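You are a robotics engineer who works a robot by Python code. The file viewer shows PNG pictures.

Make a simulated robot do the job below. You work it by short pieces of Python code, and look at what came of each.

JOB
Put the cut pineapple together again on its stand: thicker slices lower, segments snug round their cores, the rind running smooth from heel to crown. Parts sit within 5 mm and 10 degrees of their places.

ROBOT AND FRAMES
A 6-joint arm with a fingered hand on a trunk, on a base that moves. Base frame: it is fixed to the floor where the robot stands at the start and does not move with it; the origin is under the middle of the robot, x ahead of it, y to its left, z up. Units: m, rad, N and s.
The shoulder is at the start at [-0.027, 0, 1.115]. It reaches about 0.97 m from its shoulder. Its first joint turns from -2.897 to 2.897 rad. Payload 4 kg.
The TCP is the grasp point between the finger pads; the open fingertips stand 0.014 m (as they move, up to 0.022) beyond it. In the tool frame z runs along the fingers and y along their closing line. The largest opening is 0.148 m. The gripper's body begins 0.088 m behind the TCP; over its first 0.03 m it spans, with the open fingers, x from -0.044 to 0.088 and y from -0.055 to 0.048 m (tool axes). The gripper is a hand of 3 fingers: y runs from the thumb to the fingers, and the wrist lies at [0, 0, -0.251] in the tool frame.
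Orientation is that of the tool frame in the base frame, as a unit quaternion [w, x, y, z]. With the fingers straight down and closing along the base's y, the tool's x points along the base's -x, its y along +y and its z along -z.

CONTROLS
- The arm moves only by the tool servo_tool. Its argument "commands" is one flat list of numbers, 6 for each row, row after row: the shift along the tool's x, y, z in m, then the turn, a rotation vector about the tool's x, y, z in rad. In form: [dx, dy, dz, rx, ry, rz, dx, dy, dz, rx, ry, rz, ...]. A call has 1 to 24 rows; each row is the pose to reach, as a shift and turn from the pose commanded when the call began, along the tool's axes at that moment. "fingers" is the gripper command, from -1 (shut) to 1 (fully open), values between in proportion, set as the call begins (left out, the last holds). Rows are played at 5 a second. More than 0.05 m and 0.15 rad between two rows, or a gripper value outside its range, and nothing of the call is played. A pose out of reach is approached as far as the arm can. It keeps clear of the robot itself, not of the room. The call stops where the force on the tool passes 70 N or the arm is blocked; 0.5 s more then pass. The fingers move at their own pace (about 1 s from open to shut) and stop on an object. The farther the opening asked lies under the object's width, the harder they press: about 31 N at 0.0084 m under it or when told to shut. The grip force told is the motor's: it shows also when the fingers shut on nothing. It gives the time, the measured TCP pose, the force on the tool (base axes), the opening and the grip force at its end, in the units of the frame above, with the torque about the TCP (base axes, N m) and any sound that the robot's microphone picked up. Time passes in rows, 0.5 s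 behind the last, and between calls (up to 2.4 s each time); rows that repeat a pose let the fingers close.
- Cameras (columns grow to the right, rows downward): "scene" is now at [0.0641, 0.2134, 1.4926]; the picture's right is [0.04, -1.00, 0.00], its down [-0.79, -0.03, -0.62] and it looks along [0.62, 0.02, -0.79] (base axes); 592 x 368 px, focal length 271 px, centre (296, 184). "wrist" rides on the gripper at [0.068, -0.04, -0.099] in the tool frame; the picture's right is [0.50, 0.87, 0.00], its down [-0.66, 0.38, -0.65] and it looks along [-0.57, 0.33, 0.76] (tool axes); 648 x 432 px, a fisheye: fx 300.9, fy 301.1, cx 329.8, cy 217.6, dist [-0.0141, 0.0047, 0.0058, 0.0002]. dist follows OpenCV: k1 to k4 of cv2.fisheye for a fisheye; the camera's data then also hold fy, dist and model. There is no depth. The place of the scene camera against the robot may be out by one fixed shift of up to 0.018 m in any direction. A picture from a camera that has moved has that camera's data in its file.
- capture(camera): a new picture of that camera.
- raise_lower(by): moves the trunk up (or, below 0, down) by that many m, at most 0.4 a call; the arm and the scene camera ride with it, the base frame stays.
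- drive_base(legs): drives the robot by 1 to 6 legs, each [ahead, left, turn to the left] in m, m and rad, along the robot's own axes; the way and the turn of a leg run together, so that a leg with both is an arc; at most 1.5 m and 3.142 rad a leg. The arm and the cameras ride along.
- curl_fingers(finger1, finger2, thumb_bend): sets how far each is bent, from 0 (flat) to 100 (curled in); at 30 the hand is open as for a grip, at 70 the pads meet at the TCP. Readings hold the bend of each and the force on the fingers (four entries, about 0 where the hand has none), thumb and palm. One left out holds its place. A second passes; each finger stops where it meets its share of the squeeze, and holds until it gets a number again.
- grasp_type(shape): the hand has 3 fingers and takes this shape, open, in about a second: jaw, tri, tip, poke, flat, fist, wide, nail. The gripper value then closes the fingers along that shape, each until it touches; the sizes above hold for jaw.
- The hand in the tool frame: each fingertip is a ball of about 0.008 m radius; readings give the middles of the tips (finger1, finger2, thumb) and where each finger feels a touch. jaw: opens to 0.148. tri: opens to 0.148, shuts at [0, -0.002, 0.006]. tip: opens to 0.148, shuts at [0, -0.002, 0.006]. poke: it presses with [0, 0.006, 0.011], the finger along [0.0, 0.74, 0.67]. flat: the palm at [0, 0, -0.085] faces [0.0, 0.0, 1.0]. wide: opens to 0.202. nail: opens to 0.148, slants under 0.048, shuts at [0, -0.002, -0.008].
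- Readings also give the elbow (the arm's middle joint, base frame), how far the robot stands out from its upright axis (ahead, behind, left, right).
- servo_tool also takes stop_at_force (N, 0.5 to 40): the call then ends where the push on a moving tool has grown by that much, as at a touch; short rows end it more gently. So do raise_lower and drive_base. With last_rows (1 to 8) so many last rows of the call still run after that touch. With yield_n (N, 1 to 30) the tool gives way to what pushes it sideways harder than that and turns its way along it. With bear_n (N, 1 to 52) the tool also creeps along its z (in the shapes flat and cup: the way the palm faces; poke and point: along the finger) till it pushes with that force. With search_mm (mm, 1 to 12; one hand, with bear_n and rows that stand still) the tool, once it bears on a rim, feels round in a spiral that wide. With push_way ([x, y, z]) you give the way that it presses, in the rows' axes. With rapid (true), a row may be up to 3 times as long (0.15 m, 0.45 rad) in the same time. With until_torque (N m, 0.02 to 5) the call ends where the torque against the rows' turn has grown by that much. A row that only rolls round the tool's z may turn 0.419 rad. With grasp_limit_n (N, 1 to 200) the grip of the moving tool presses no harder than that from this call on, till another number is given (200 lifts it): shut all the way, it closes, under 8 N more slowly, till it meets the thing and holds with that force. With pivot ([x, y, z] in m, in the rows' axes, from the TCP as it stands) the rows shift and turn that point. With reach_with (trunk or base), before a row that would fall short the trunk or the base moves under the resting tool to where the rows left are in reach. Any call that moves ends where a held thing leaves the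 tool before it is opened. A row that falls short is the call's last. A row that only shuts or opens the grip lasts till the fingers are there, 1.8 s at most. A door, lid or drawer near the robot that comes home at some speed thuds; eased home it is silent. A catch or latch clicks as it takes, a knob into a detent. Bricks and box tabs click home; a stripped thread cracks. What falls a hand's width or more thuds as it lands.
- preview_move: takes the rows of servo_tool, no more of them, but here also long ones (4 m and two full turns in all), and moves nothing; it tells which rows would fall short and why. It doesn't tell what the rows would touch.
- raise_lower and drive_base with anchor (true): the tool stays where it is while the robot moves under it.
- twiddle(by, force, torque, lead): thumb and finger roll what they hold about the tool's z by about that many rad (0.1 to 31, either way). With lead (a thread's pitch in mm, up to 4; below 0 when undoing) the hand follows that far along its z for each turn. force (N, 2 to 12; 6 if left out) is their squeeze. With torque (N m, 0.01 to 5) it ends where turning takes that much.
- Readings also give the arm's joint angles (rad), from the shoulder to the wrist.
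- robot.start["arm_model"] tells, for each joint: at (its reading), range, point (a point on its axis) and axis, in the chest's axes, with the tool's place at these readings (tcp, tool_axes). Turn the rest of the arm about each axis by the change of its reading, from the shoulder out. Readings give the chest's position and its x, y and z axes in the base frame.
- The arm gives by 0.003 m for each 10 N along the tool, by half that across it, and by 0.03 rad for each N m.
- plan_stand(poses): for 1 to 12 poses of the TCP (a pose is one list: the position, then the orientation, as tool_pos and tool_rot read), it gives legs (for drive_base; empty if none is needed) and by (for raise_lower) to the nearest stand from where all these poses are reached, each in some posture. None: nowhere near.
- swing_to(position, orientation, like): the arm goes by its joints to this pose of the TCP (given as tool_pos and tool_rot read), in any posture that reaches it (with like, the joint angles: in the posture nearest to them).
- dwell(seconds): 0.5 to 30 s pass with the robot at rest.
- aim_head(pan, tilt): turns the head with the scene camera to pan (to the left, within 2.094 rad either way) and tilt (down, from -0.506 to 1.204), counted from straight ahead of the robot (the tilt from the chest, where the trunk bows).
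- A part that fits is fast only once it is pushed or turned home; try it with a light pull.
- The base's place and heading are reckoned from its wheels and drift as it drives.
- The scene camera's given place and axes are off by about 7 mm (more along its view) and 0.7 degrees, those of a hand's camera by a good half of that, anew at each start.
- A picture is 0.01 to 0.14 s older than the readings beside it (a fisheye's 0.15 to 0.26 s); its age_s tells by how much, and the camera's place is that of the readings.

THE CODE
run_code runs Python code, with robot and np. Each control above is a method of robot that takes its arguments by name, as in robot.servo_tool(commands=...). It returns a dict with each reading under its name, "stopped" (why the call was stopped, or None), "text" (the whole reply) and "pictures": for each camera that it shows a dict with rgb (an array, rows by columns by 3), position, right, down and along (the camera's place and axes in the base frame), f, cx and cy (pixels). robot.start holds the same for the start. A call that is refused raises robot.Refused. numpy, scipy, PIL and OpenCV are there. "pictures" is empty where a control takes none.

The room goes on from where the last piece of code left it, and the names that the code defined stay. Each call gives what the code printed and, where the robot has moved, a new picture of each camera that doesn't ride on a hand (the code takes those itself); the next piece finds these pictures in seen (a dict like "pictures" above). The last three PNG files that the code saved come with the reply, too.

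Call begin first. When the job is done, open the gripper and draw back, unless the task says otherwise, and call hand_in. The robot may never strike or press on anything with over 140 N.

Request:
begin()

```text
The code runs in /workdir/runs/start0.
time_s: 0.0
tool_pos: [0.3985, -0.0874, 1.0158]
tool_rot: [0.0, 0.0, 1.0, 0.0]
wrist_force: [-0.2, 0.1, 0.0]
ft_torque: [0.0, 0.01, -0.03]
width: 0.1481
gripper_force: 0.1
shape: jaw
bend: [30.0, 30.0, 30.0]
finger forces: [0.0, 0.0, 0.1, 0.0, 0.0, 0.1]
fingertips: [[0.0702, 0.0402, 0.0057], [-0.0713, 0.0405, 0.0056], [0.0002, -0.0811, 0.0057]]
joint angles: [0.215, 0.161, 0.0, 1.977, 0.04, 0.866, -1.81]
elbow: [0.118, -0.0173, 1.4597]
trunk travel left (down, up): [-0.266, 0.051]
robot x, y, heading: [-0.0029, 0.0008, -0.001]
stands out: [0.481, 0.284, 0.332, 0.26]
chest position: [-0.0575, -0.0001, 1.1192]
chest axes: [[0.9899, 0.0, -0.1415], [0.0, 1.0, 0.0], [0.1415, 0.0, 0.9899]]
head pan, tilt: [0.037, 0.908]
at 0 s; pictures: scene
```

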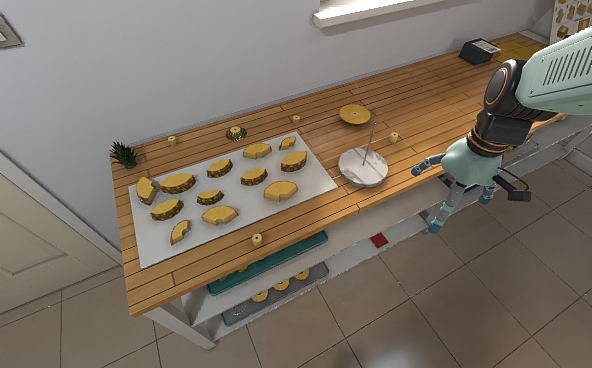

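```python
import numpy as np, cv2
from PIL import Image
s=robot.start
for k,v in s.items():
    if k not in('pictures','text'): print(k,v)
for k,p in s['pictures'].items():
    print(k,{a:b for a,b in p.items() if a!='rgb'})
im=s['pictures']['scene']['rgb']
Image.fromarray(im).resize((1776,1104),Image.LANCZOS).save('a.png')
r=robot.capture(camera='wrist')
print(r['text'])
p=r['pictures']['wrist']
print({a:b for a,b in p.items() if a!='rgb'})
Image.fromarray(p['rgb']).save('b.png')
```

```text
stopped None
time_s 0.0
tool_pos [0.3985, -0.0874, 1.0158]
tool_rot [0.0, 0.0, 1.0, 0.0]
wrist_force [-0.2, 0.1, 0.0]
ft_torque [0.0, 0.01, -0.03]
width 0.1481
gripper_force 0.1
shape jaw
bend [30.0, 30.0, 30.0]
finger forces [0.0, 0.0, 0.1, 0.0, 0.0, 0.1]
fingertips [[0.0702, 0.0402, 0.0057], [-0.0713, 0.0405, 0.0056], [0.0002, -0.0811, 0.0057]]
joint angles [0.215, 0.161, 0.0, 1.977, 0.04, 0.866, -1.81]
elbow [0.118, -0.0173, 1.4597]
trunk travel left (down, up) [-0.266, 0.051]
robot x, y, heading [-0.0029, 0.0008, -0.001]
stands out [0.481, 0.284, 0.332, 0.26]
chest position [-0.0575, -0.0001, 1.1192]
chest axes [[0.9899, 0.0, -0.1415], [0.0, 1.0, 0.0], [0.1415, 0.0, 0.9899]]
head pan, tilt [0.037, 0.908]
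arm_model {'at': [0.21485, 0.16127, 0.0, 1.97693, 0.03962, 0.86481, -1.80938], 'range': [[-2.86234, 2.86234], [-1.46608, 2.05949], [0.0, 0.0], [0.03491, 2.56563], [-2.86234, 2.86234], [-2.00713, 2.00713], [-3.00197, 3.00197]], 'point': [[0.03, 0.0, -0.1675], [0.03, 0.0, 0.0], [0.0476, -0.0038, 0.1109], [0.1254, -0.0208, 0.3634], [0.2365, -0.0451, 0.336], [0.4301, -0.0873, 0.2097], [0.44, -0.0873, 0.1404]], 'axis': [[0.0, 0.0, -1.0], [0.2132, 0.977, 0.0], [0.0, 0.0, 0.0], [0.2132, 0.977, 0.0], [0.8239, -0.1798, -0.5375], [0.2339, 0.9717, 0.0334], [0.1416, 0.0, -0.9899]], 'slides': [False, False, False, False, False, False, False], 'tcp': [0.4656, -0.0873, -0.0384], 'tool_axes': [[-0.9899, 0.0, -0.1416], [0.0, 1.0, 0.0], [0.1416, 0.0, -0.9899]]}
scene {'position': array([0.0641, 0.2134, 1.4926]), 'right': array([ 0.0373, -0.9993,  0.    ]), 'down': array([-0.787 , -0.0294, -0.6163]), 'along': array([ 0.6159,  0.023 , -0.7875]), 'f': 271.2, 'cx': 296.0, 'cy': 184.0, 'age_s': 0.029}
wrist {'position': array([ 0.3298, -0.1265,  1.1145]), 'right': array([-4.989e-01,  8.666e-01, -6.000e-04]), 'down': array([0.6558, 0.3779, 0.6535]), 'along': array([ 0.5666,  0.3256, -0.757 ]), 'f': 300.9, 'cx': 329.8, 'cy': 217.6, 'fy': 301.1, 'dist': array([-0.0141,  0.0047,  0.0058,  0.0002]), 'model': 'fisheye', 'age_s': 0.217}
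taken
{'position': array([ 0.3298, -0.1265,  1.1145]), 'right': array([-4.989e-01,  8.666e-01, -6.000e-04]), 'down': array([0.6558, 0.3779, 0.6535]), 'along': array([ 0.5666,  0.3256, -0.757 ]), 'f': 300.9, 'cx': 329.8, 'cy': 217.6, 'fy': 301.1, 'dist': array([-0.0141,  0.0047,  0.0058,  0.0002]), 'model': 'fisheye', 'age_s': 0.217}
at 0 s; pictures: a.png, b.png
```

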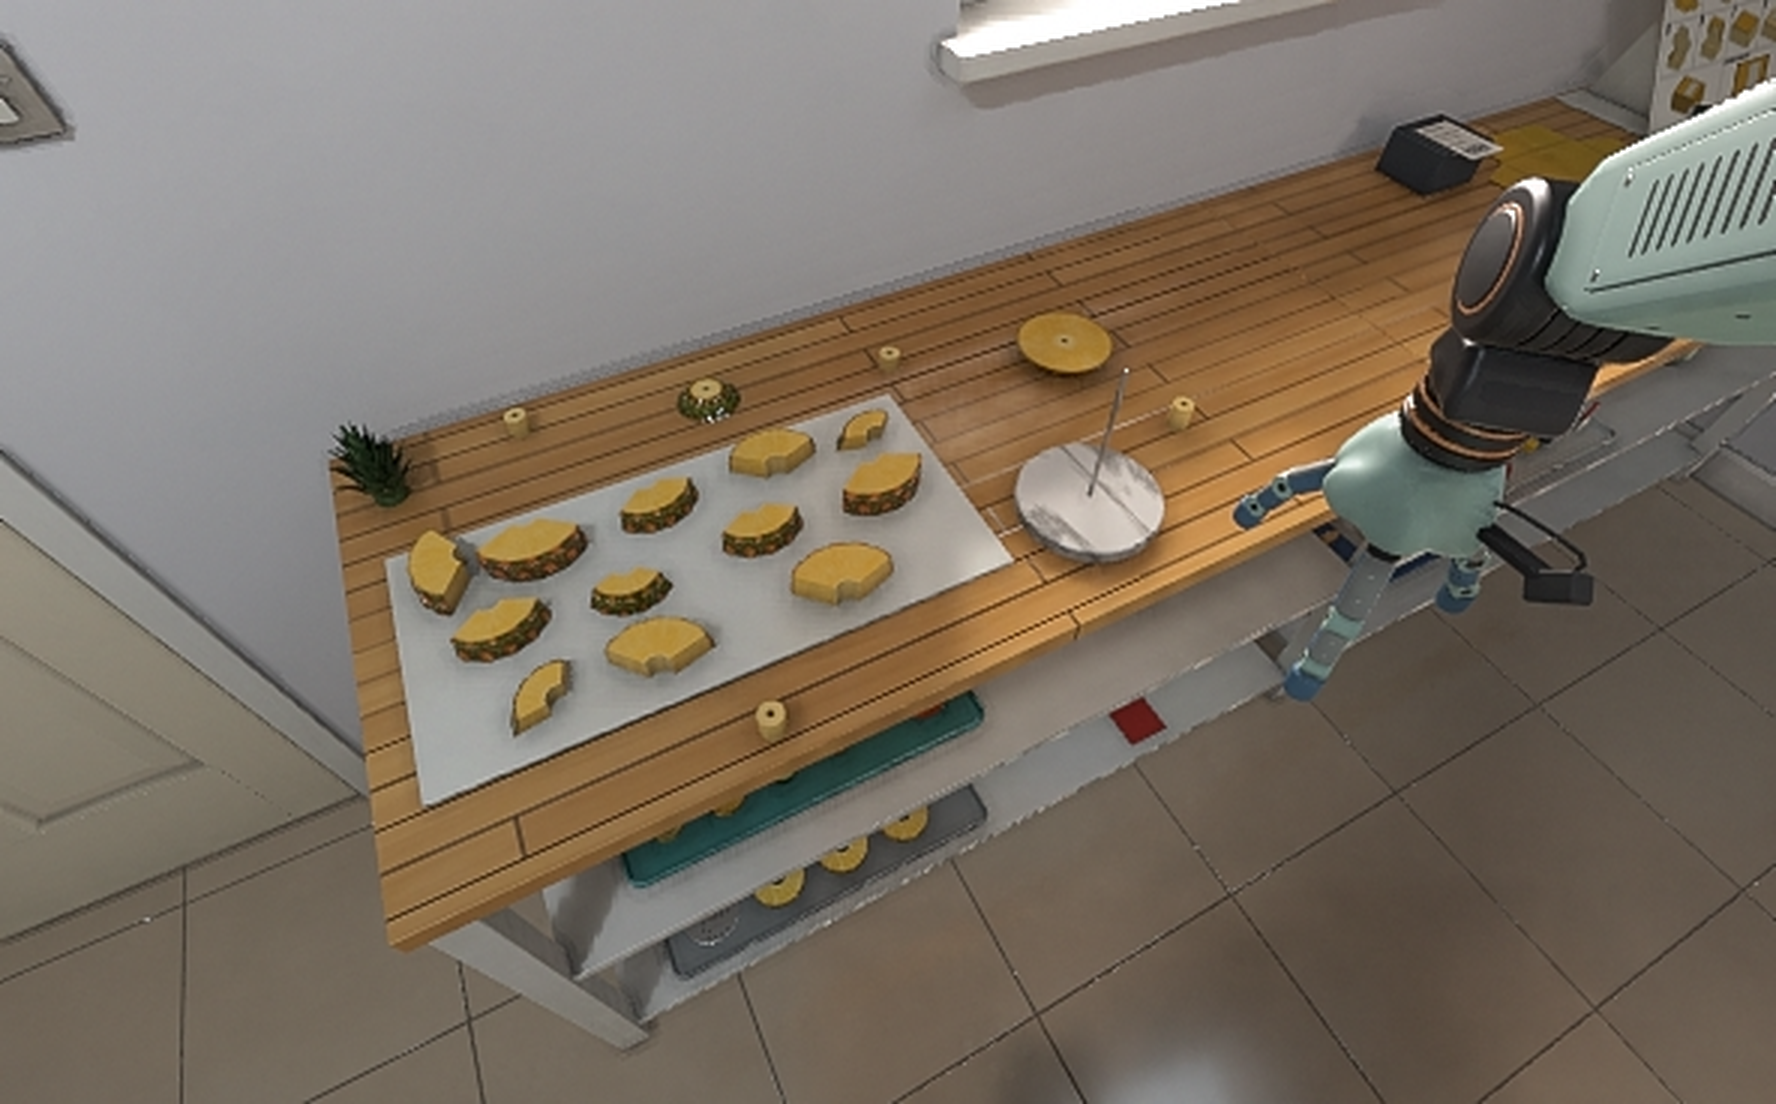

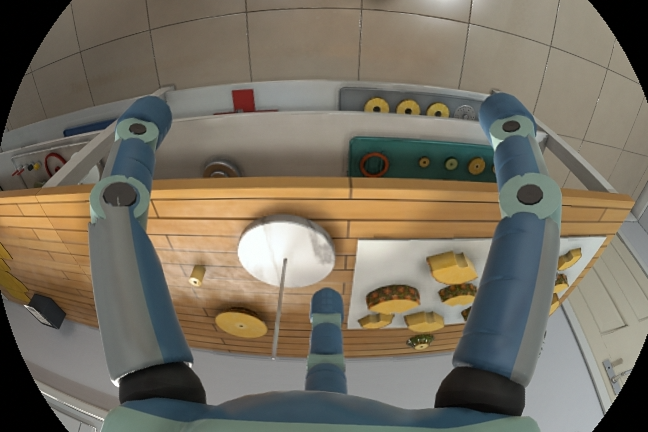

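```python
import time
from scipy.spatial.transform import Rotation as Rot
def ray(p,u,v):
    uv=np.stack([np.asarray(u,float),np.asarray(v,float)],-1)
    if p.get('model')=='fisheye':
        x=(uv[...,0]-p['cx'])/p['f']; y=(uv[...,1]-p['cy'])/p['fy']
        td=np.hypot(x,y); th=td.copy(); k=p['dist']
        for _ in range(8):
            f=th*(1+k[0]*th**2+k[1]*th**4+k[2]*th**6+k[3]*th**8)-td
            df=1+3*k[0]*th**2+5*k[1]*th**4+7*k[2]*th**6+9*k[3]*th**8
            th=th-f/df
        s=np.sin(th)/np.maximum(td,1e-9)
        d=np.stack([x*s,y*s,np.cos(th)],-1)
    else:
        d=np.stack([(uv[...,0]-p['cx'])/p['f'],(uv[...,1]-p['cy'])/p['f'],np.ones(uv.shape[:-1])],-1)
    M=np.stack([p['right'],p['down'],p['along']],0)
    d=d@M
    return d/np.linalg.norm(d,axis=-1,keepdims=True)
def proj(p,X):
    X=np.asarray(X,float)
    M=np.stack([p['right'],p['down'],p['along']],0)
    c=(X-p['position'])@M.T
    if p.get('model')=='fisheye':
        r=np.hypot(c[...,0],c[...,1]); th=np.arctan2(r,c[...,2]); k=p['dist']
        td=th*(1+k[0]*th**2+k[1]*th**4+k[2]*th**6+k[3]*th**8)
        s=td/np.maximum(r,1e-12)
        return np.stack([p['cx']+p['f']*c[...,0]*s,p['cy']+p['fy']*c[...,1]*s],-1)
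    return np.stack([p['cx']+p['f']*c[...,0]/c[...,2],p['cy']+p['f']*c[...,1]/c[...,2]],-1)
def onz(p,u,v,z):
    d=ray(p,u,v); t=(z-p['position'][2])/d[...,2]
    return p['position']+d*np.asarray(t)[...,None]
def tri(obs):
    A=np.zeros((3,3));b=np.zeros(3)
    for p,u,v in obs:
        d=ray(p,u,v);P=np.eye(3)-np.outer(d,d);A+=P;b+=P@p['position']
    X=np.linalg.solve(A,b)
    return X,[np.round(proj(p,X)-[u,v],1) for p,u,v in obs]
S0=s['pictures']['scene'];W0=p
np.set_printoptions(precision=4,suppress=True,linewidth=160)
f=lambda x:(x+.5)/3-.5
print('rod base',tri([(S0,f(1090),f(495)),(W0,285,259)]))
print('rod top',tri([(S0,f(1127),f(370)),(W0,275,359)]))
print('board corner',tri([(S0,f(1014),f(562)),(W0,358,239)]))
print('board corner',tri([(S0,f(889),f(394)),(W0,348,329)]))
print('heel',tri([(S0,f(1065),f(341)),(W0,241,324)]))
print('table corner',tri([(S0,f(390),f(945)),(W0,634,201)]))
```

```text
rod base (array([0.7157, 0.001 , 0.7724]), [array([-0.4,  1.7]), array([-1.9,  2.9])])
rod top (array([0.7148, 0.0026, 0.9599]), [array([-1.2,  1.9]), array([-3.1,  3.3])])
board corner (array([0.6221, 0.0933, 0.7586]), [array([-0.1,  1.9]), array([-1.7,  3.5])])
board corner (array([0.8957, 0.2466, 0.7626]), [array([-0.5,  1.8]), array([-1.6,  2.4])])
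heel (array([1.0096, 0.0043, 0.769 ]), [array([-0.9,  1.6]), array([-2. ,  2.1])])
table corner (array([0.2038, 0.6353, 0.75  ]), [array([0.4, 3. ]), array([-0.9,  2.8])])
at 0 s; pictures: none, as the robot has not moved
```

```python
def ortho(p,z,x0,x1,y0,y1,res=0.001,grid=0.1):
    # image up = +x, left = +y
    xs=np.arange(x1,x0,-res); ys=np.arange(y1,y0,-res)
    X=np.stack(np.broadcast_arrays(xs[:,None],ys[None,:],z),-1)
    uv=proj(p,X).astype(np.float32)
    im=cv2.remap(p['rgb'],uv[...,0],uv[...,1],cv2.INTER_CUBIC).copy()
    if grid:
        for gx in np.arange(np.ceil(x0/grid)*grid,x1,grid):
            r=int(round((x1-gx)/res)); cv2.line(im,(0,r),(12,r),(255,0,0),1); cv2.putText(im,'%.2f'%gx,(14,r+4),0,0.4,(255,0,0),1)
            for gy in np.arange(np.ceil(y0/grid)*grid,y1,grid):
                c=int(round((y1-gy)/res)); cv2.drawMarker(im,(c,r),(0,0,255),cv2.MARKER_CROSS,6,1)
        for gy in np.arange(np.ceil(y0/grid)*grid,y1,grid):
            c=int(round((y1-gy)/res)); cv2.putText(im,'%.2f'%gy,(c-14,12),0,0.4,(255,0,0),1)
    return im
Image.fromarray(ortho(S0,0.76,0.0,1.3,-0.5,1.1,0.0012)).save('a.png')
```

```text
at 0 s; pictures: a.png
```

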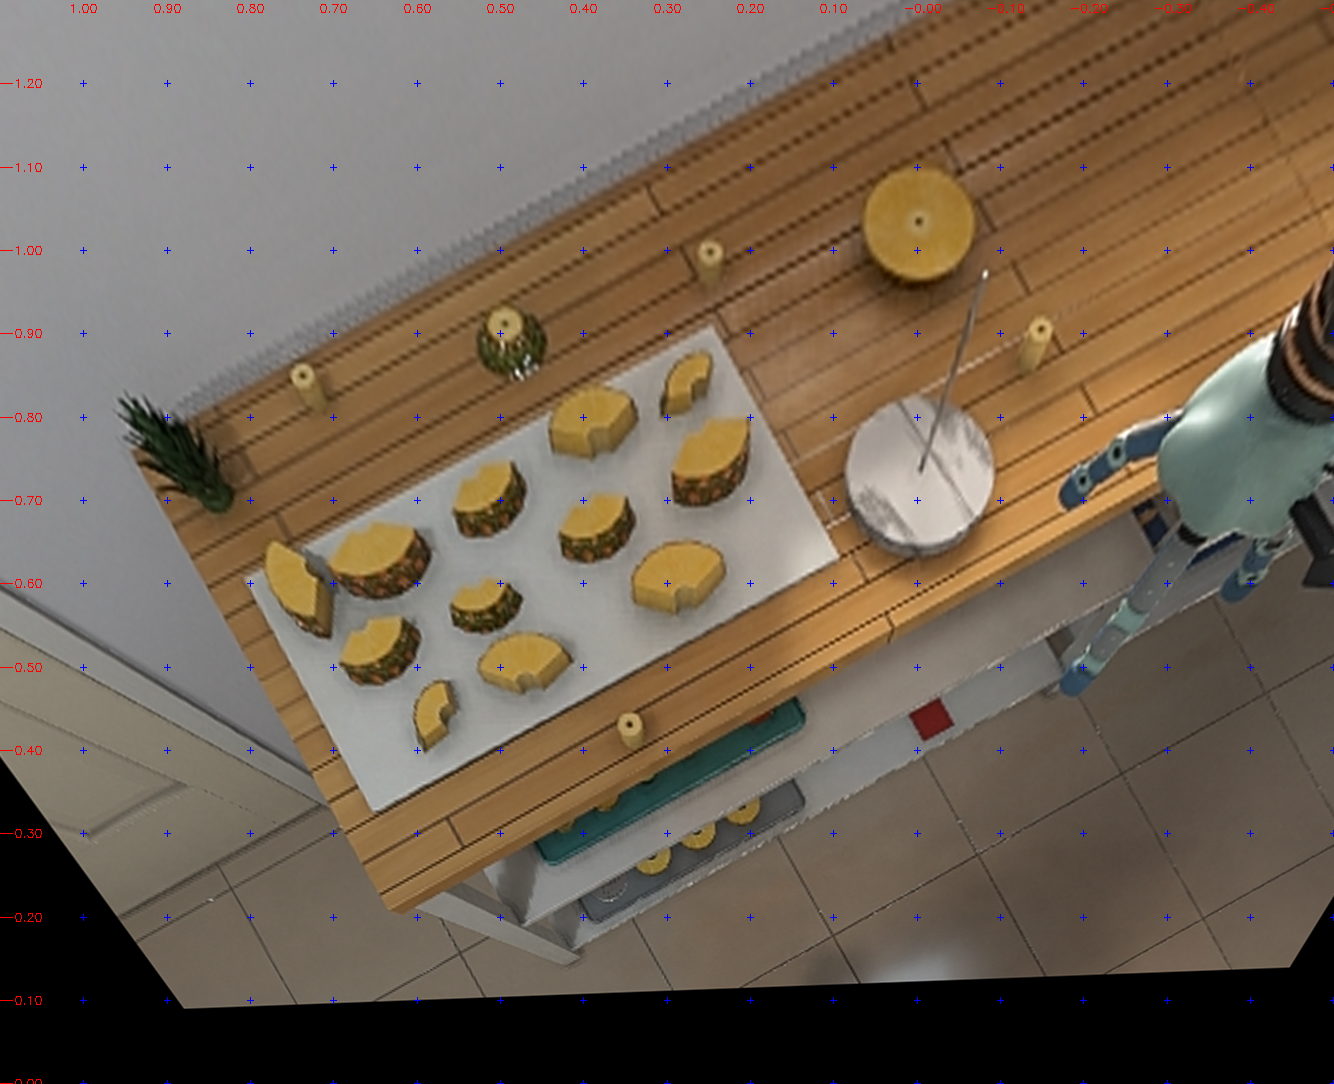

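```python
PSI=0.492
RW=Rot.from_euler('z',-PSI).as_matrix()   # base -> table frame
def q2R(q): return Rot.from_quat([q[1],q[2],q[3],q[0]]).as_matrix()
def R2q(R):
    q=Rot.from_matrix(R).as_quat(); return [float(q[3]),float(q[0]),float(q[1]),float(q[2])]
class St: pass
st=St(); st.log=[]
def upd(r):
    if 'tool_pos' in r:
        st.r=r; st.p=RW@np.array(r['tool_pos']); st.R=RW@q2R(r['tool_rot']); st.F=RW@np.array(r['wrist_force'])
    if r.get('stopped'): print('STOPPED:',r['stopped'])
    for k in r:
        if 'sound' in k or 'hear' in k: print('SOUND',k,r[k])
    return r
def cvt(p):
    q=dict(p)
    for k in('position','right','down','along'): q[k]=RW@np.array(p[k])
    return q
def cap(cam='wrist'):
    r=robot.capture(camera=cam); q=cvt(r['pictures'][cam]); q['tp']=st.p.copy(); q['tR']=st.R.copy(); q['base']=st.r['robot x, y, heading']; q['tips']=np.array(st.r['fingertips']); return q
def rows_to(p,R,step=0.04,astep=0.13,p0=None,R0=None):
    p0=st.p if p0 is None else p0; R0=st.R if R0 is None else R0
    d=R0.T@(np.asarray(p)-p0); w=Rot.from_matrix(R0.T@R).as_rotvec()
    n=int(max(1,np.ceil(np.linalg.norm(d)/step),np.ceil(np.linalg.norm(w)/astep)))
    return [list(np.r_[d,w]*(i+1)/n) for i in range(n)]
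def flat(rows): return [float(x) for r in rows for x in r]
def move(p=None,R=None,step=0.04,astep=0.13,**kw):
    p=st.p.copy() if p is None else np.asarray(p,float); R=st.R.copy() if R is None else R
    for it in range(12):
        rows=rows_to(p,R,step,astep)
        r=upd(robot.servo_tool(commands=flat(rows[:24]),**kw))
        if r['stopped'] or len(rows)<=24: break
    return r
def prev(p,R):
    d=st.R.T@(np.asarray(p)-st.p); w=Rot.from_matrix(st.R.T@R).as_rotvec()
    return robot.preview_move(commands=flat([np.r_[d,w]]))['text']
def Rdown(yaw):  # yaw 0: closing along table y, thumb on the right
    return Rot.from_euler('z',yaw).as_matrix()@np.diag([-1.,1,-1])
def show():
    r=st.r
    print('p',st.p,'z-axis',st.R[:,2],'y-axis',st.R[:,1],'F',st.F,'w',r['width'],'gf',r['gripper_force'],'bend',r['bend'],'q',r['joint angles'])
upd(s)
r=move(st.p+[0,0,0.12]); show()
r=upd(robot.drive_base(legs=[[0,0,PSI],[0.13,-0.15,0]])); print(r['text']); show()
```

```text
p [ 0.3081 -0.2636  1.1347] z-axis [ 0.0018 -0.0009 -1.    ] y-axis [0.4724 0.8814 0.    ] F [ 0.0881 -0.0472 -0.2   ] w 0.1481 gf 0.1 bend [30.0, 30.0, 30.0] q [0.222, 0.023, 0.0, 1.789, 0.033, 1.19, -1.803]
time_s: 4.8
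tool_pos: [0.5769, 0.0433, 1.1354]
tool_rot: [0.001, -0.245, 0.97, 0.0]
wrist_force: [-0.2, -1.1, -0.1]
ft_torque: [-0.02, -0.05, 0.04]
width: 0.1481
gripper_force: 0.1
shape: jaw
bend: [30.0, 30.0, 30.0]
finger forces: [0.1, 0.1, 0.0, 0.0, 0.0, 0.0]
fingertips: [[0.0702, 0.0402, 0.0057], [-0.0713, 0.0405, 0.0056], [0.0002, -0.0811, 0.0057]]
joint angles: [0.22, 0.024, 0.0, 1.787, 0.033, 1.192, -1.801]
elbow: [0.2546, -0.0461, 1.4784]
trunk travel left (down, up): [-0.266, 0.051]
robot x, y, heading: [0.187, -0.0739, 0.494]
stands out: [0.48, 0.285, 0.333, 0.26]
chest position: [0.1363, -0.0983, 1.1188]
chest axes: [[0.8713, 0.47, -0.1409], [-0.4749, 0.8801, -0.0008], [0.1236, 0.0676, 0.99]]
head pan, tilt: [0.037, 0.906]
p [ 0.5289 -0.2344  1.1354] z-axis [ 0.0019 -0.0005 -1.    ] y-axis [-0.0028  1.     -0.0005] F [-0.6959 -0.8751 -0.1   ] w 0.1481 gf 0.1 bend [30.0, 30.0, 30.0] q [0.22, 0.024, 0.0, 1.787, 0.033, 1.192, -1.801]
at 5 s; pictures: scene
```

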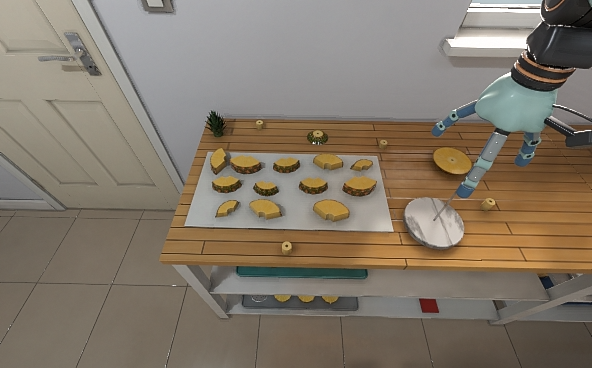

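```python
for P in [(0.63,-0.337,0.80),(0.63,-0.337,1.02),(0.89,-0.477,0.79),(0.856,0.37,0.78),(0.8,0,0.78),(1.06,0.247,0.78),(0.96,-0.2,0.78)]:
    print(P,prev(np.array(P),Rdown(0)))
    print('   ',robot.plan_stand(poses=[list(map(float,RW.T@np.array(P)))+R2q(RW.T@Rdown(0))])['text'])
S1=cap('scene')
upd(robot.aim_head(pan=-0.3,tilt=1.2))
w=cap()
Image.fromarray(w['rgb']).resize((1296,864),Image.LANCZOS).save('b.png')
```

```text
(0.63, -0.337, 0.8) every row is in reach
fingertips at the last pose, as now bent (base frame): [[0.633, 0.003, 0.794], [0.758, 0.07, 0.793], [0.753, -0.072, 0.794]]
    legs: []
by: 0.0
(0.63, -0.337, 1.02) every row is in reach
fingertips at the last pose, as now bent (base frame): [[0.633, 0.003, 1.014], [0.758, 0.07, 1.013], [0.754, -0.072, 1.014]]
    legs: []
by: 0.0
(0.89, -0.477, 0.79) would fall short: row 1 (row 1: the arm is stretched; short by 0.167 m and 0.0 rad; no clear posture reaches the last pose from here; it does with the base 0.3 m ahead and 0.0 to the left; with reach_with the robot looks for a place from which the rows are in reach)
fingertips at the last pose, as now bent (base frame): [[0.928, 0.002, 0.783], [1.053, 0.069, 0.783], [1.049, -0.072, 0.783]]
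    legs: [[0.075, -0.225, 0.0], [0.0, 0.0, 1.571]]
by: -0.1
(0.856, 0.37, 0.78) would fall short: row 1 (row 1: the arm is stretched; short by 0.25 m and 0.0 rad; no clear posture reaches the last pose from here; it does with the base 0.212 m ahead and 0.212 to the left; with reach_with the robot looks for a place from which the rows are in reach)
fingertips at the last pose, as now bent (base frame): [[0.498, 0.733, 0.774], [0.623, 0.8, 0.773], [0.619, 0.658, 0.774]]
    legs: [[0.375, 0.9, 0.0]]
by: 0.0
(0.8, 0, 0.78) every row is in reach
fingertips at the last pose, as now bent (base frame): [[0.623, 0.38, 0.774], [0.748, 0.447, 0.773], [0.744, 0.305, 0.773]]
    legs: [[0.075, 0.075, 0.0]]
by: 0.0
(1.06, 0.247, 0.78) would fall short: row 1 (row 1: the arm is stretched; short by 0.387 m and 0.0 rad; no clear posture reaches the last pose from here; it does with the base 0.45 m ahead and 0.0 to the left; with reach_with the robot looks for a place from which the rows are in reach)
fingertips at the last pose, as now bent (base frame): [[0.736, 0.721, 0.773], [0.861, 0.788, 0.773], [0.856, 0.646, 0.773]]
    legs: [[0.675, 0.9, 0.0]]
by: 0.0
(0.96, -0.2, 0.78) would fall short: row 1 (row 1: the arm is stretched; short by 0.176 m and 0.0 rad; no clear posture reaches the last pose from here; it does with the base 0.2 m ahead and 0.0 to the left; with reach_with the robot looks for a place from which the rows are in reach)
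fingertips at the last pose, as now bent (base frame): [[0.859, 0.28, 0.773], [0.984, 0.347, 0.773], [0.979, 0.205, 0.773]]
    legs: None
by: None
at 6 s; pictures: scene, b.png
```

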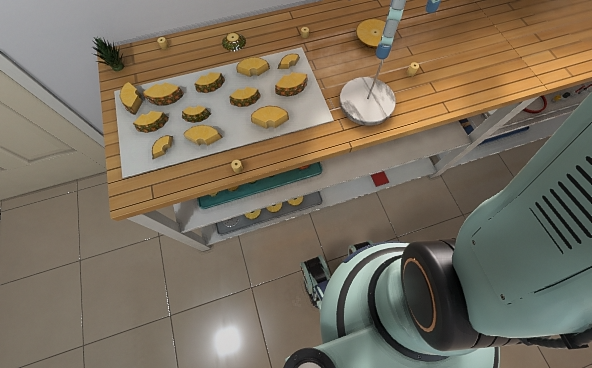

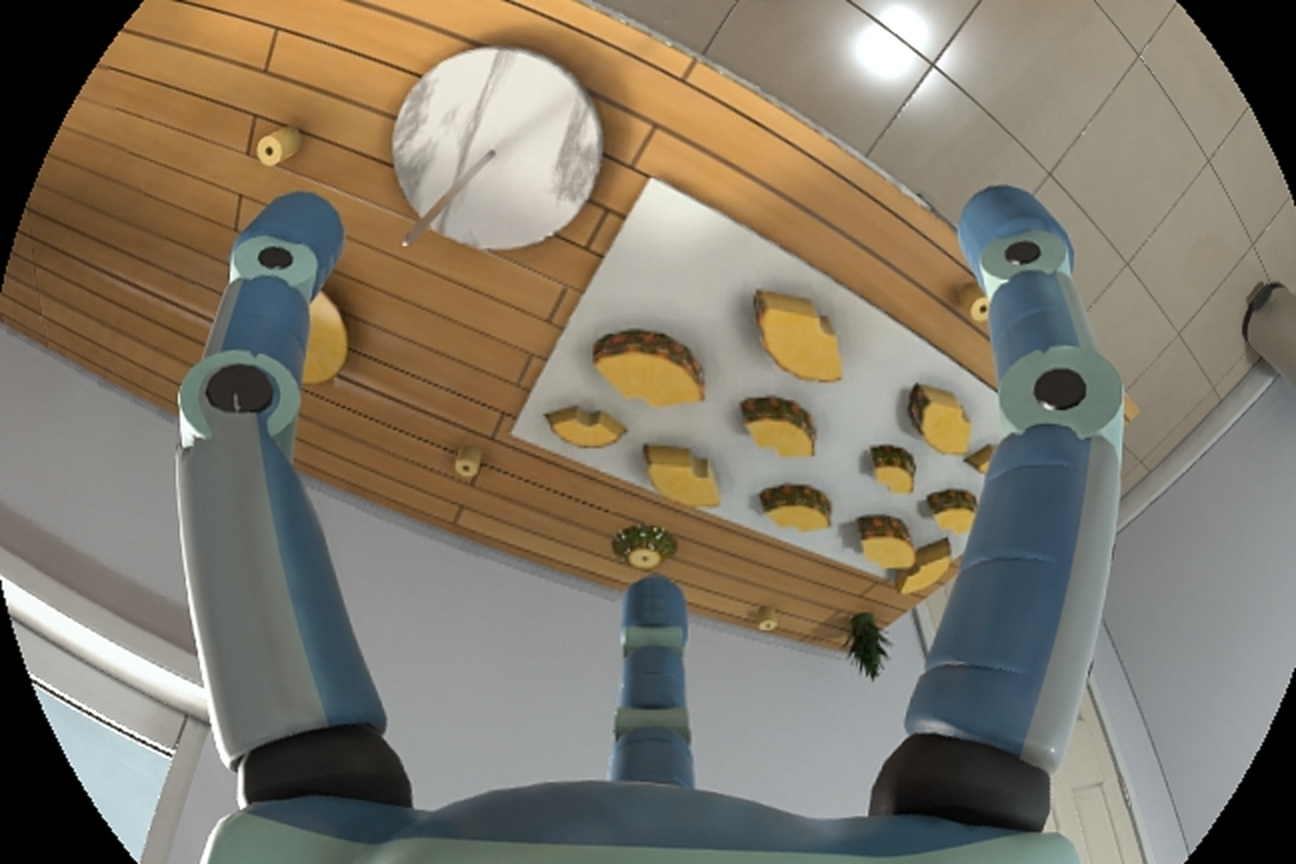

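```python
upd(robot.aim_head(pan=0,tilt=0.9))
move(np.array([0.5,-0.1,1.15]))
def body():
    r=st.r
    print('base',RW[:2,:2]@np.array(r['robot x, y, heading'][:2]),round(r['robot x, y, heading'][2]-PSI,4),'chest',RW@np.array(r['chest position']),'pitch',np.arcsin(-r['chest axes'][0][2]).round(3),'out',r['stands out'],'travel',r['trunk travel left (down, up)'])
body()
for i in range(2):
    upd(robot.raise_lower(by=-0.1,anchor=True)); body(); show()
```

```text
base [ 0.1326 -0.1508] 0.002 chest [ 0.0749 -0.152   1.1195] pitch 0.142 out [0.449, 0.284, 0.335, 0.26] travel [-0.266, 0.051]
base [ 0.1326 -0.1508] 0.004 chest [ 0.0648 -0.1514  1.0208] pitch 0.192 out [0.45, 0.314, 0.335, 0.26] travel [-0.166, 0.151]
p [ 0.4983 -0.0999  1.1499] z-axis [ 0.0024  0.0015 -1.    ] y-axis [-0.0033  1.      0.0014] F [0.1072 0.6233 0.6   ] w 0.1481 gf 0.0 bend [30.0, 30.0, 30.0] q [-0.152, -0.129, 0.0, 1.576, -0.03, 1.503, -1.419]
base [ 0.1326 -0.1508] 0.004 chest [ 0.0775 -0.152   0.9196] pitch 0.232 out [0.45, 0.316, 0.335, 0.26] travel [-0.066, 0.251]
p [ 0.4981 -0.0998  1.1499] z-axis [ 0.0024  0.0015 -1.    ] y-axis [-0.0028  1.      0.0014] F [ 1.2748 -0.7967 -0.2   ] w 0.1481 gf 0.0 bend [30.0, 30.0, 30.0] q [-0.182, -0.147, 0.0, 1.251, -0.044, 1.808, -1.403]
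at 13 s; pictures: scene
```

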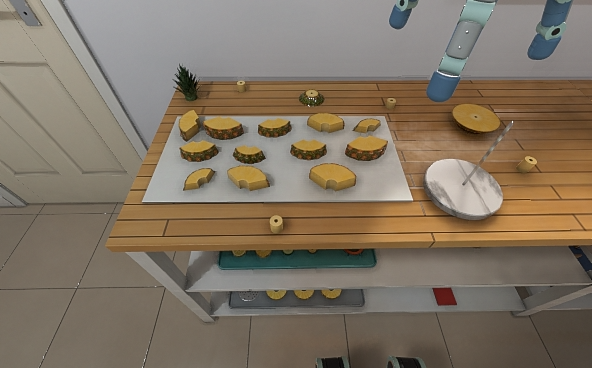

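```python
upd(robot.raise_lower(by=0.2,anchor=True)); body()
move(np.array([0.42,-0.5,1.15]),Rdown(-0.7)); body()
move(np.array([0.08,-0.62,1.15]),Rdown(-1.5)); body(); show()
upd(robot.raise_lower(by=-0.1,anchor=True)); body()
upd(robot.raise_lower(by=0.15,anchor=True)); body()
upd(robot.raise_lower(by=-0.05,anchor=True)); body()
upd(robot.aim_head(pan=-0.9,tilt=1.2))
```

```text
base [ 0.1326 -0.1508] 0.004 chest [ 0.0745 -0.1515  1.1191] pitch 0.143 out [0.45, 0.285, 0.335, 0.26] travel [-0.266, 0.051]
base [ 0.1325 -0.1509] 0.004 chest [ 0.0748 -0.1516  1.1192] pitch 0.143 out [0.378, 0.285, 0.335, 0.426] travel [-0.266, 0.051]
base [ 0.1326 -0.1508] 0.004 chest [ 0.0747 -0.1503  1.1176] pitch 0.143 out [0.26, 0.285, 0.335, 0.547] travel [-0.266, 0.051]
p [ 0.0785 -0.6175  1.1519] z-axis [ 0.0022 -0.0034 -1.    ] y-axis [0.9975 0.071  0.0019] F [ 0.2517 -0.5888  0.    ] w 0.1481 gf 0.0 bend [30.0, 30.0, 30.0] q [1.717, 0.253, 0.0, 1.634, 0.152, 1.276, -1.831]
base [ 0.1326 -0.1508] 0.004 chest [ 0.0642 -0.1512  1.024 ] pitch 0.191 out [0.26, 0.314, 0.335, 0.547] travel [-0.166, 0.151]
base [ 0.1326 -0.1508] 0.004 chest [ 0.0943 -0.1511  1.1699] pitch 0.07 out [0.26, 0.26, 0.335, 0.547] travel [-0.316, 0.001]
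base [ 0.1327 -0.1509] 0.004 chest [ 0.0777 -0.151   1.1215] pitch 0.14 out [0.26, 0.283, 0.335, 0.547] travel [-0.266, 0.051]
at 29 s; pictures: scene
```

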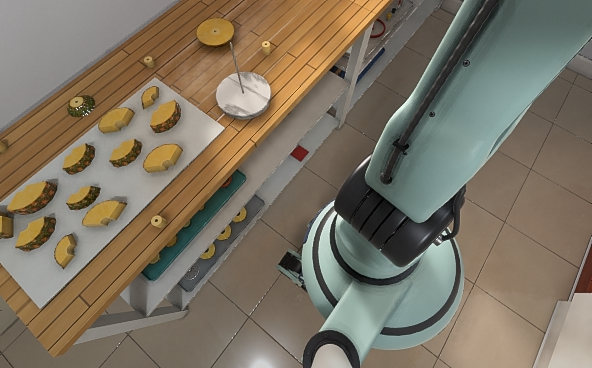

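```python
upd(robot.aim_head(pan=-0.2,tilt=0.9))
move(np.array([0.42,-0.5,1.15]),Rdown(-0.7))
def wait(t=0.5): return upd(robot.dwell(seconds=t))
def Rt(yaw,tilt,az=0.0):
    # tool rolled by yaw, then fingers tilted by 'tilt' toward azimuth az
    ax=np.array([np.sin(az),-np.cos(az),0.])
    return Rot.from_rotvec(ax*tilt).as_matrix()@Rdown(yaw)
CAL=[]
poses=[((0.58,-0.25,1.08),Rdown(0)),((0.62,-0.1,1.0),Rdown(-0.52)),((0.65,0.05,0.95),Rdown(-0.52)),((0.68,0.0,0.95),Rdown(0.5)),((0.70,0.05,0.95),Rdown(1.3)),((0.75,0.05,0.98),Rt(2.2,0.4))]
for P,R in poses:
    print(prev(np.array(P),R)[:150])
    r=move(P,R)
    if r['stopped']: break
    wait(); CAL.append(cap()); show()
def mosaic(ims,cols=2,name='a.png',sc=1):
    h=max(i.shape[0] for i in ims); w=max(i.shape[1] for i in ims); rows=(len(ims)+cols-1)//cols
    M=np.zeros((rows*h,cols*w,3),np.uint8)
    for k,i in enumerate(ims): M[(k//cols)*h:(k//cols)*h+i.shape[0],(k%cols)*w:(k%cols)*w+i.shape[1]]=i
    if sc!=1: M=cv2.resize(M,None,fx=sc,fy=sc,interpolation=cv2.INTER_CUBIC)
    Image.fromarray(M).save(name)
mosaic([c['rgb'] for c in CAL])
```

```text
every row is in reach
fingertips at the last pose, as now bent (base frame): [[0.547, 0.058, 1.072], [0.672, 0.125, 1.072], [0.668, -0.017, 1.071]]
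p [ 0.5801 -0.2509  1.0755] z-axis [-0.0019  0.0005 -1.    ] y-axis [-0.0009  1.      0.0005] F [-0.2771 -0.3053  0.1   ] w 0.1481 gf 0.1 bend [30.0, 30.0, 30.0] q [0.227, 0.211, 0.0, 1.716, 0.037, 1.08, -1.81]
every row is in reach
fingertips at the last pose, as now bent (base frame): [[0.523, 0.25, 0.996], [0.665, 0.246, 0.996], [0.591, 0.125, 0.996]]
p [ 0.6197 -0.0978  1.0036] z-axis [ 0.0019  0.0035 -1.    ] y-axis [0.5003 0.8658 0.004 ] F [ 1.193 -0.526  0.2  ] w 0.1481 gf 0.1 bend [30.0, 30.0, 30.0] q [-0.103, 0.37, 0.0, 1.691, -0.014, 0.941, -0.935]
every row is in reach
fingertips at the last pose, as now bent (base frame): [[0.479, 0.394, 0.942], [0.621, 0.391, 0.942], [0.547, 0.27, 0.942]]
p [0.6524 0.0491 0.9491] z-axis [-0.001  -0.0018 -1.    ] y-axis [ 0.4899  0.8718 -0.002 ] F [ 0.2299  0.2172 -0.6   ] w 0.1481 gf 0.2 bend [30.0, 30.0, 30.0] q [-0.36, 0.606, 0.0, 1.454, -0.059, 0.955, -0.663]
every row is in reach
fingertips at the last pose, as now bent (base frame): [[0.523, 0.285, 0.943], [0.602, 0.403, 0.943], [0.665, 0.276, 0.943]]
p [0.6786 0.0007 0.95  ] z-axis [ 0.     0.002 -1.   ] y-axis [-0.4697  0.8828  0.0018] F [0.7714 0.3808 0.4   ] w 0.1481 gf 0.1 bend [30.0, 30.0, 30.0] q [-0.262, 0.623, 0.0, 1.41, -0.04, 0.972, -1.777]
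every row is in reach
fingertips at the last pose, as now bent (base frame): [[0.568, 0.296, 0.943], [0.536, 0.435, 0.943], [0.672, 0.393, 0.943]]
p [0.6995 0.0503 0.9486] z-axis [-0.0039 -0.006  -1.    ] y-axis [-0.9639  0.2662  0.0022] F [-0.7115  0.1544  0.6   ] w 0.1481 gf 0.0 bend [30.0, 30.0, 30.0] q [-0.335, 0.724, 0.0, 1.218, -0.058, 1.072, -2.51]
would fall short: row 1 (row 1: joint 6 at its end (1 is at the shoulder); short by 0.014 m and 0.209 rad; another posture of the arm reaches the last
p [0.7396 0.0512 0.9745] z-axis [ 0.3378 -0.0397 -0.9404] y-axis [-0.8518 -0.438  -0.2875] F [-1.064   0.3434  0.1   ] w 0.1481 gf 0.1 bend [30.0, 30.0, 30.0] q [-0.377, 0.606, 0.0, 1.421, -0.33, 0.702, -2.997]
at 47 s; pictures: scene, a.png
```

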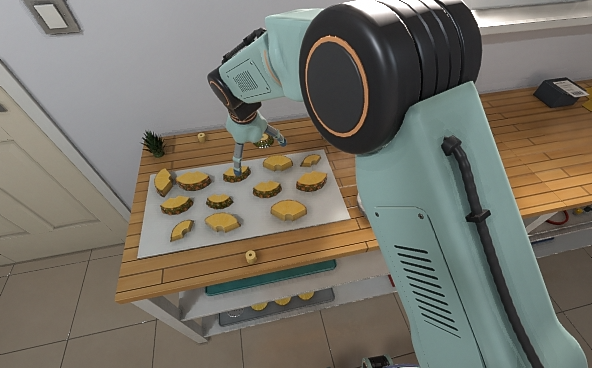

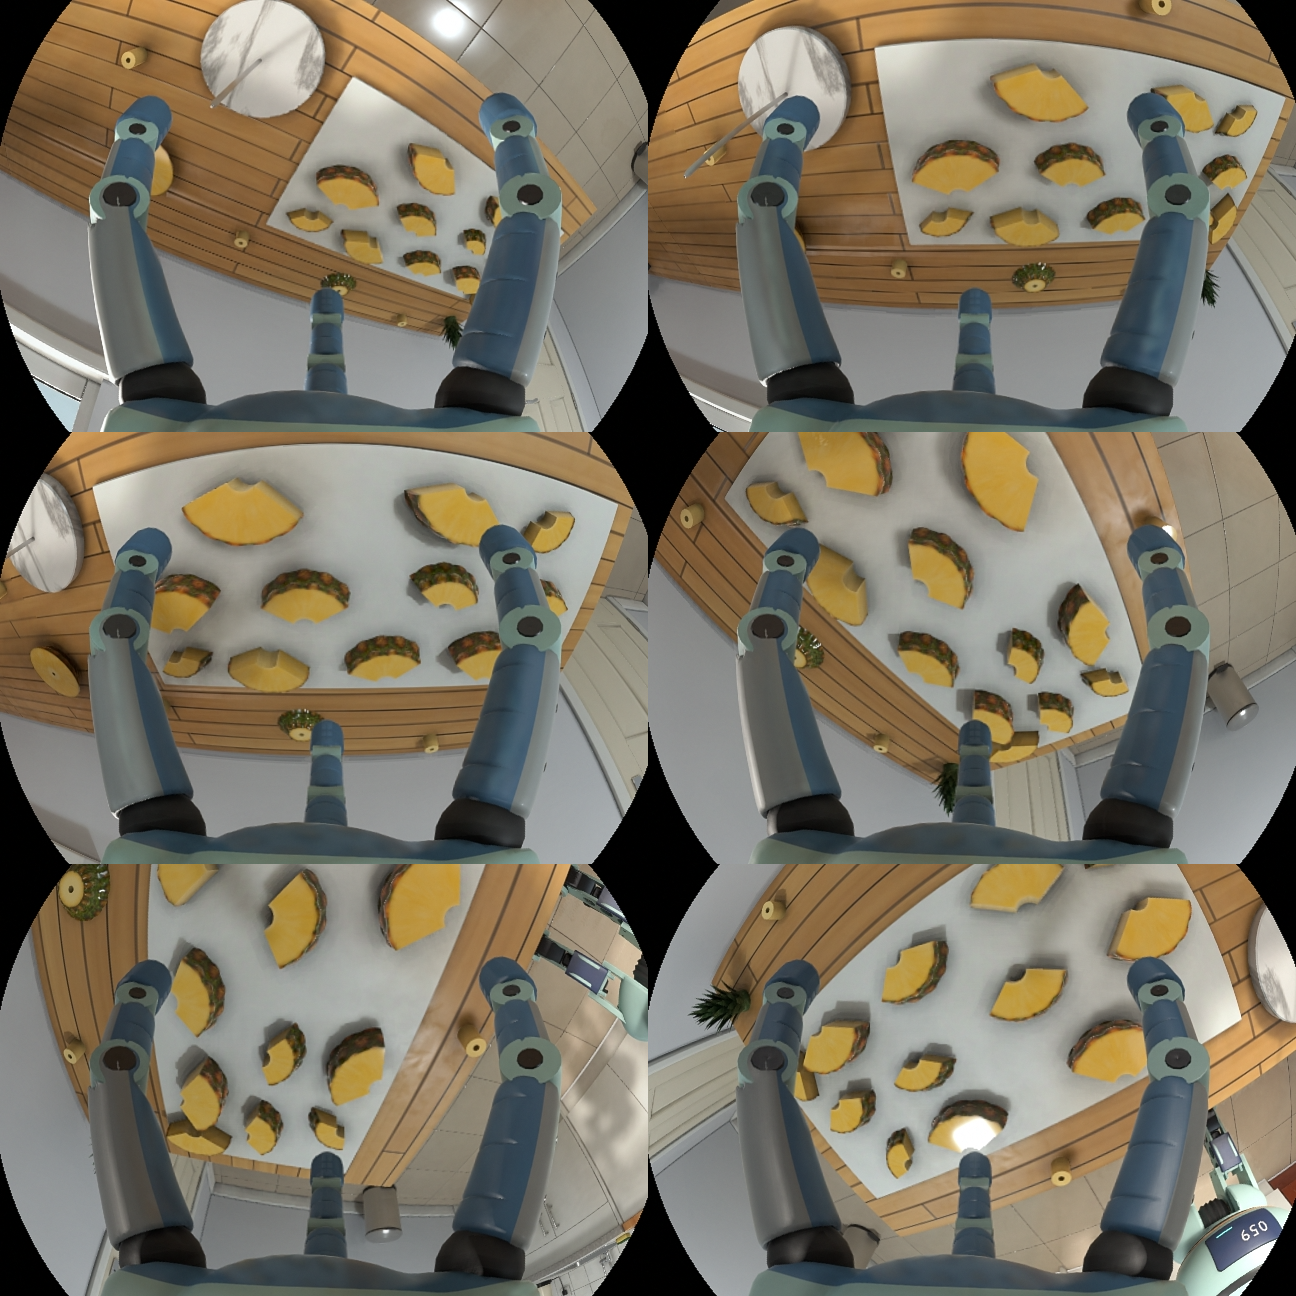

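```python
def go(p=None,R=None,tol=0.0008,atol=0.006,n=2,**kw):
    p=st.p.copy() if p is None else np.asarray(p,float); R=st.R.copy() if R is None else R
    r=move(p,R,**kw)
    for i in range(n):
        if r['stopped']: break
        e=np.linalg.norm(p-st.p); a=Rot.from_matrix(st.R.T@R).magnitude()
        if e<tol and a<atol: break
        if e>0.02 or a>0.08: print('far off',e,a); break
        r=move(p,R,**kw)
    return r
def ok(P,R):
    t=prev(np.array(P),R)
    if not t.startswith('every row'): print('NOT OK',P,t[:260]); return False
    return True
move((0.65,0.0,1.06),Rdown(0.5))
poses=[((0.62,-0.25,1.04),Rdown(-1.2)),((0.68,-0.3,1.04),Rdown(-2.1)),((0.70,-0.33,1.04),Rt(-3.0,0.3)),((0.76,-0.33,1.03),Rt(-3.66,0.7)),((0.70,-0.42,1.03),Rt(-3.66,0.5,-0.5)),((0.60,-0.45,1.04),Rdown(-1.5)),((0.58,-0.42,1.04),Rdown(0.0)),((0.70,-0.40,1.04),Rdown(0.5))]
n0=len(CAL)
for P,R in poses:
    if not ok(P,R): continue
    r=move(P,R)
    if r['stopped']: break
    wait(); CAL.append(cap()); show()
mosaic([c['rgb'] for c in CAL[n0:]])
```

```text
p [ 0.6216 -0.2501  1.0393] z-axis [-0.003  -0.0027 -1.    ] y-axis [ 0.9309  0.3652 -0.0038] F [0.5479 0.3871 0.7   ] w 0.1481 gf 0.0 bend [30.0, 30.0, 30.0] q [0.202, 0.351, 0.0, 1.609, 0.03, 1.045, -0.585]
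p [ 0.6795 -0.2991  1.039 ] z-axis [ 0.0063 -0.0003 -1.    ] y-axis [ 0.862  -0.5069  0.0056] F [ 0.746  -0.5133 -0.4   ] w 0.1481 gf 0.0 bend [30.0, 30.0, 30.0] q [0.271, 0.524, 0.0, 1.314, 0.042, 1.161, 0.251]
p [ 0.6994 -0.3331  1.0415] z-axis [ 0.2905  0.0068 -0.9568] y-axis [ 0.1357 -0.9902  0.0342] F [ 0.4753 -0.5951  0.6   ] w 0.1481 gf 0.0 bend [30.0, 30.0, 30.0] q [0.358, 0.429, 0.0, 1.513, 0.213, 0.801, 0.956]
p [ 0.7601 -0.3276  1.0276] z-axis [ 0.6449 -0.0022 -0.7643] y-axis [-0.3788 -0.8694 -0.3172] F [ 0.3998 -0.1008 -0.6   ] w 0.1481 gf 0.1 bend [30.0, 30.0, 30.0] q [0.358, 0.442, 0.0, 1.695, 0.941, 0.326, 0.93]
p [ 0.7016 -0.4203  1.0302] z-axis [ 0.4252 -0.2281 -0.8759] y-axis [-0.4914 -0.8708 -0.0118] F [-0.655  -1.0104  0.4   ] w 0.1481 gf 0.1 bend [30.0, 30.0, 30.0] q [0.429, 0.422, 0.0, 1.628, 0.031, 0.463, 1.658]
p [ 0.5977 -0.4494  1.0414] z-axis [-0.0017 -0.0011 -1.    ] y-axis [ 0.9978  0.0655 -0.0017] F [ 0.0818 -0.2708 -0.6   ] w 0.1481 gf 0.1 bend [30.0, 30.0, 30.0] q [0.572, 0.494, 0.0, 1.389, 0.08, 1.141, -0.663]
p [ 0.5799 -0.4191  1.0389] z-axis [-0.0019  0.0005 -1.    ] y-axis [-0.0033  1.      0.0005] F [-1.0421 -0.4626 -0.1   ] w 0.1481 gf 0.1 bend [30.0, 30.0, 30.0] q [0.543, 0.414, 0.0, 1.532, 0.079, 1.077, -2.149]
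p [ 0.6988 -0.4009  1.0388] z-axis [ 0.002 -0.004 -1.   ] y-axis [-0.476   0.8794 -0.0045] F [ 0.2644 -0.1417 -0.1   ] w 0.1481 gf 0.0 bend [30.0, 30.0, 30.0] q [0.419, 0.695, 0.0, 1.014, 0.056, 1.304, -2.498]
at 72 s; pictures: scene, a.png
```

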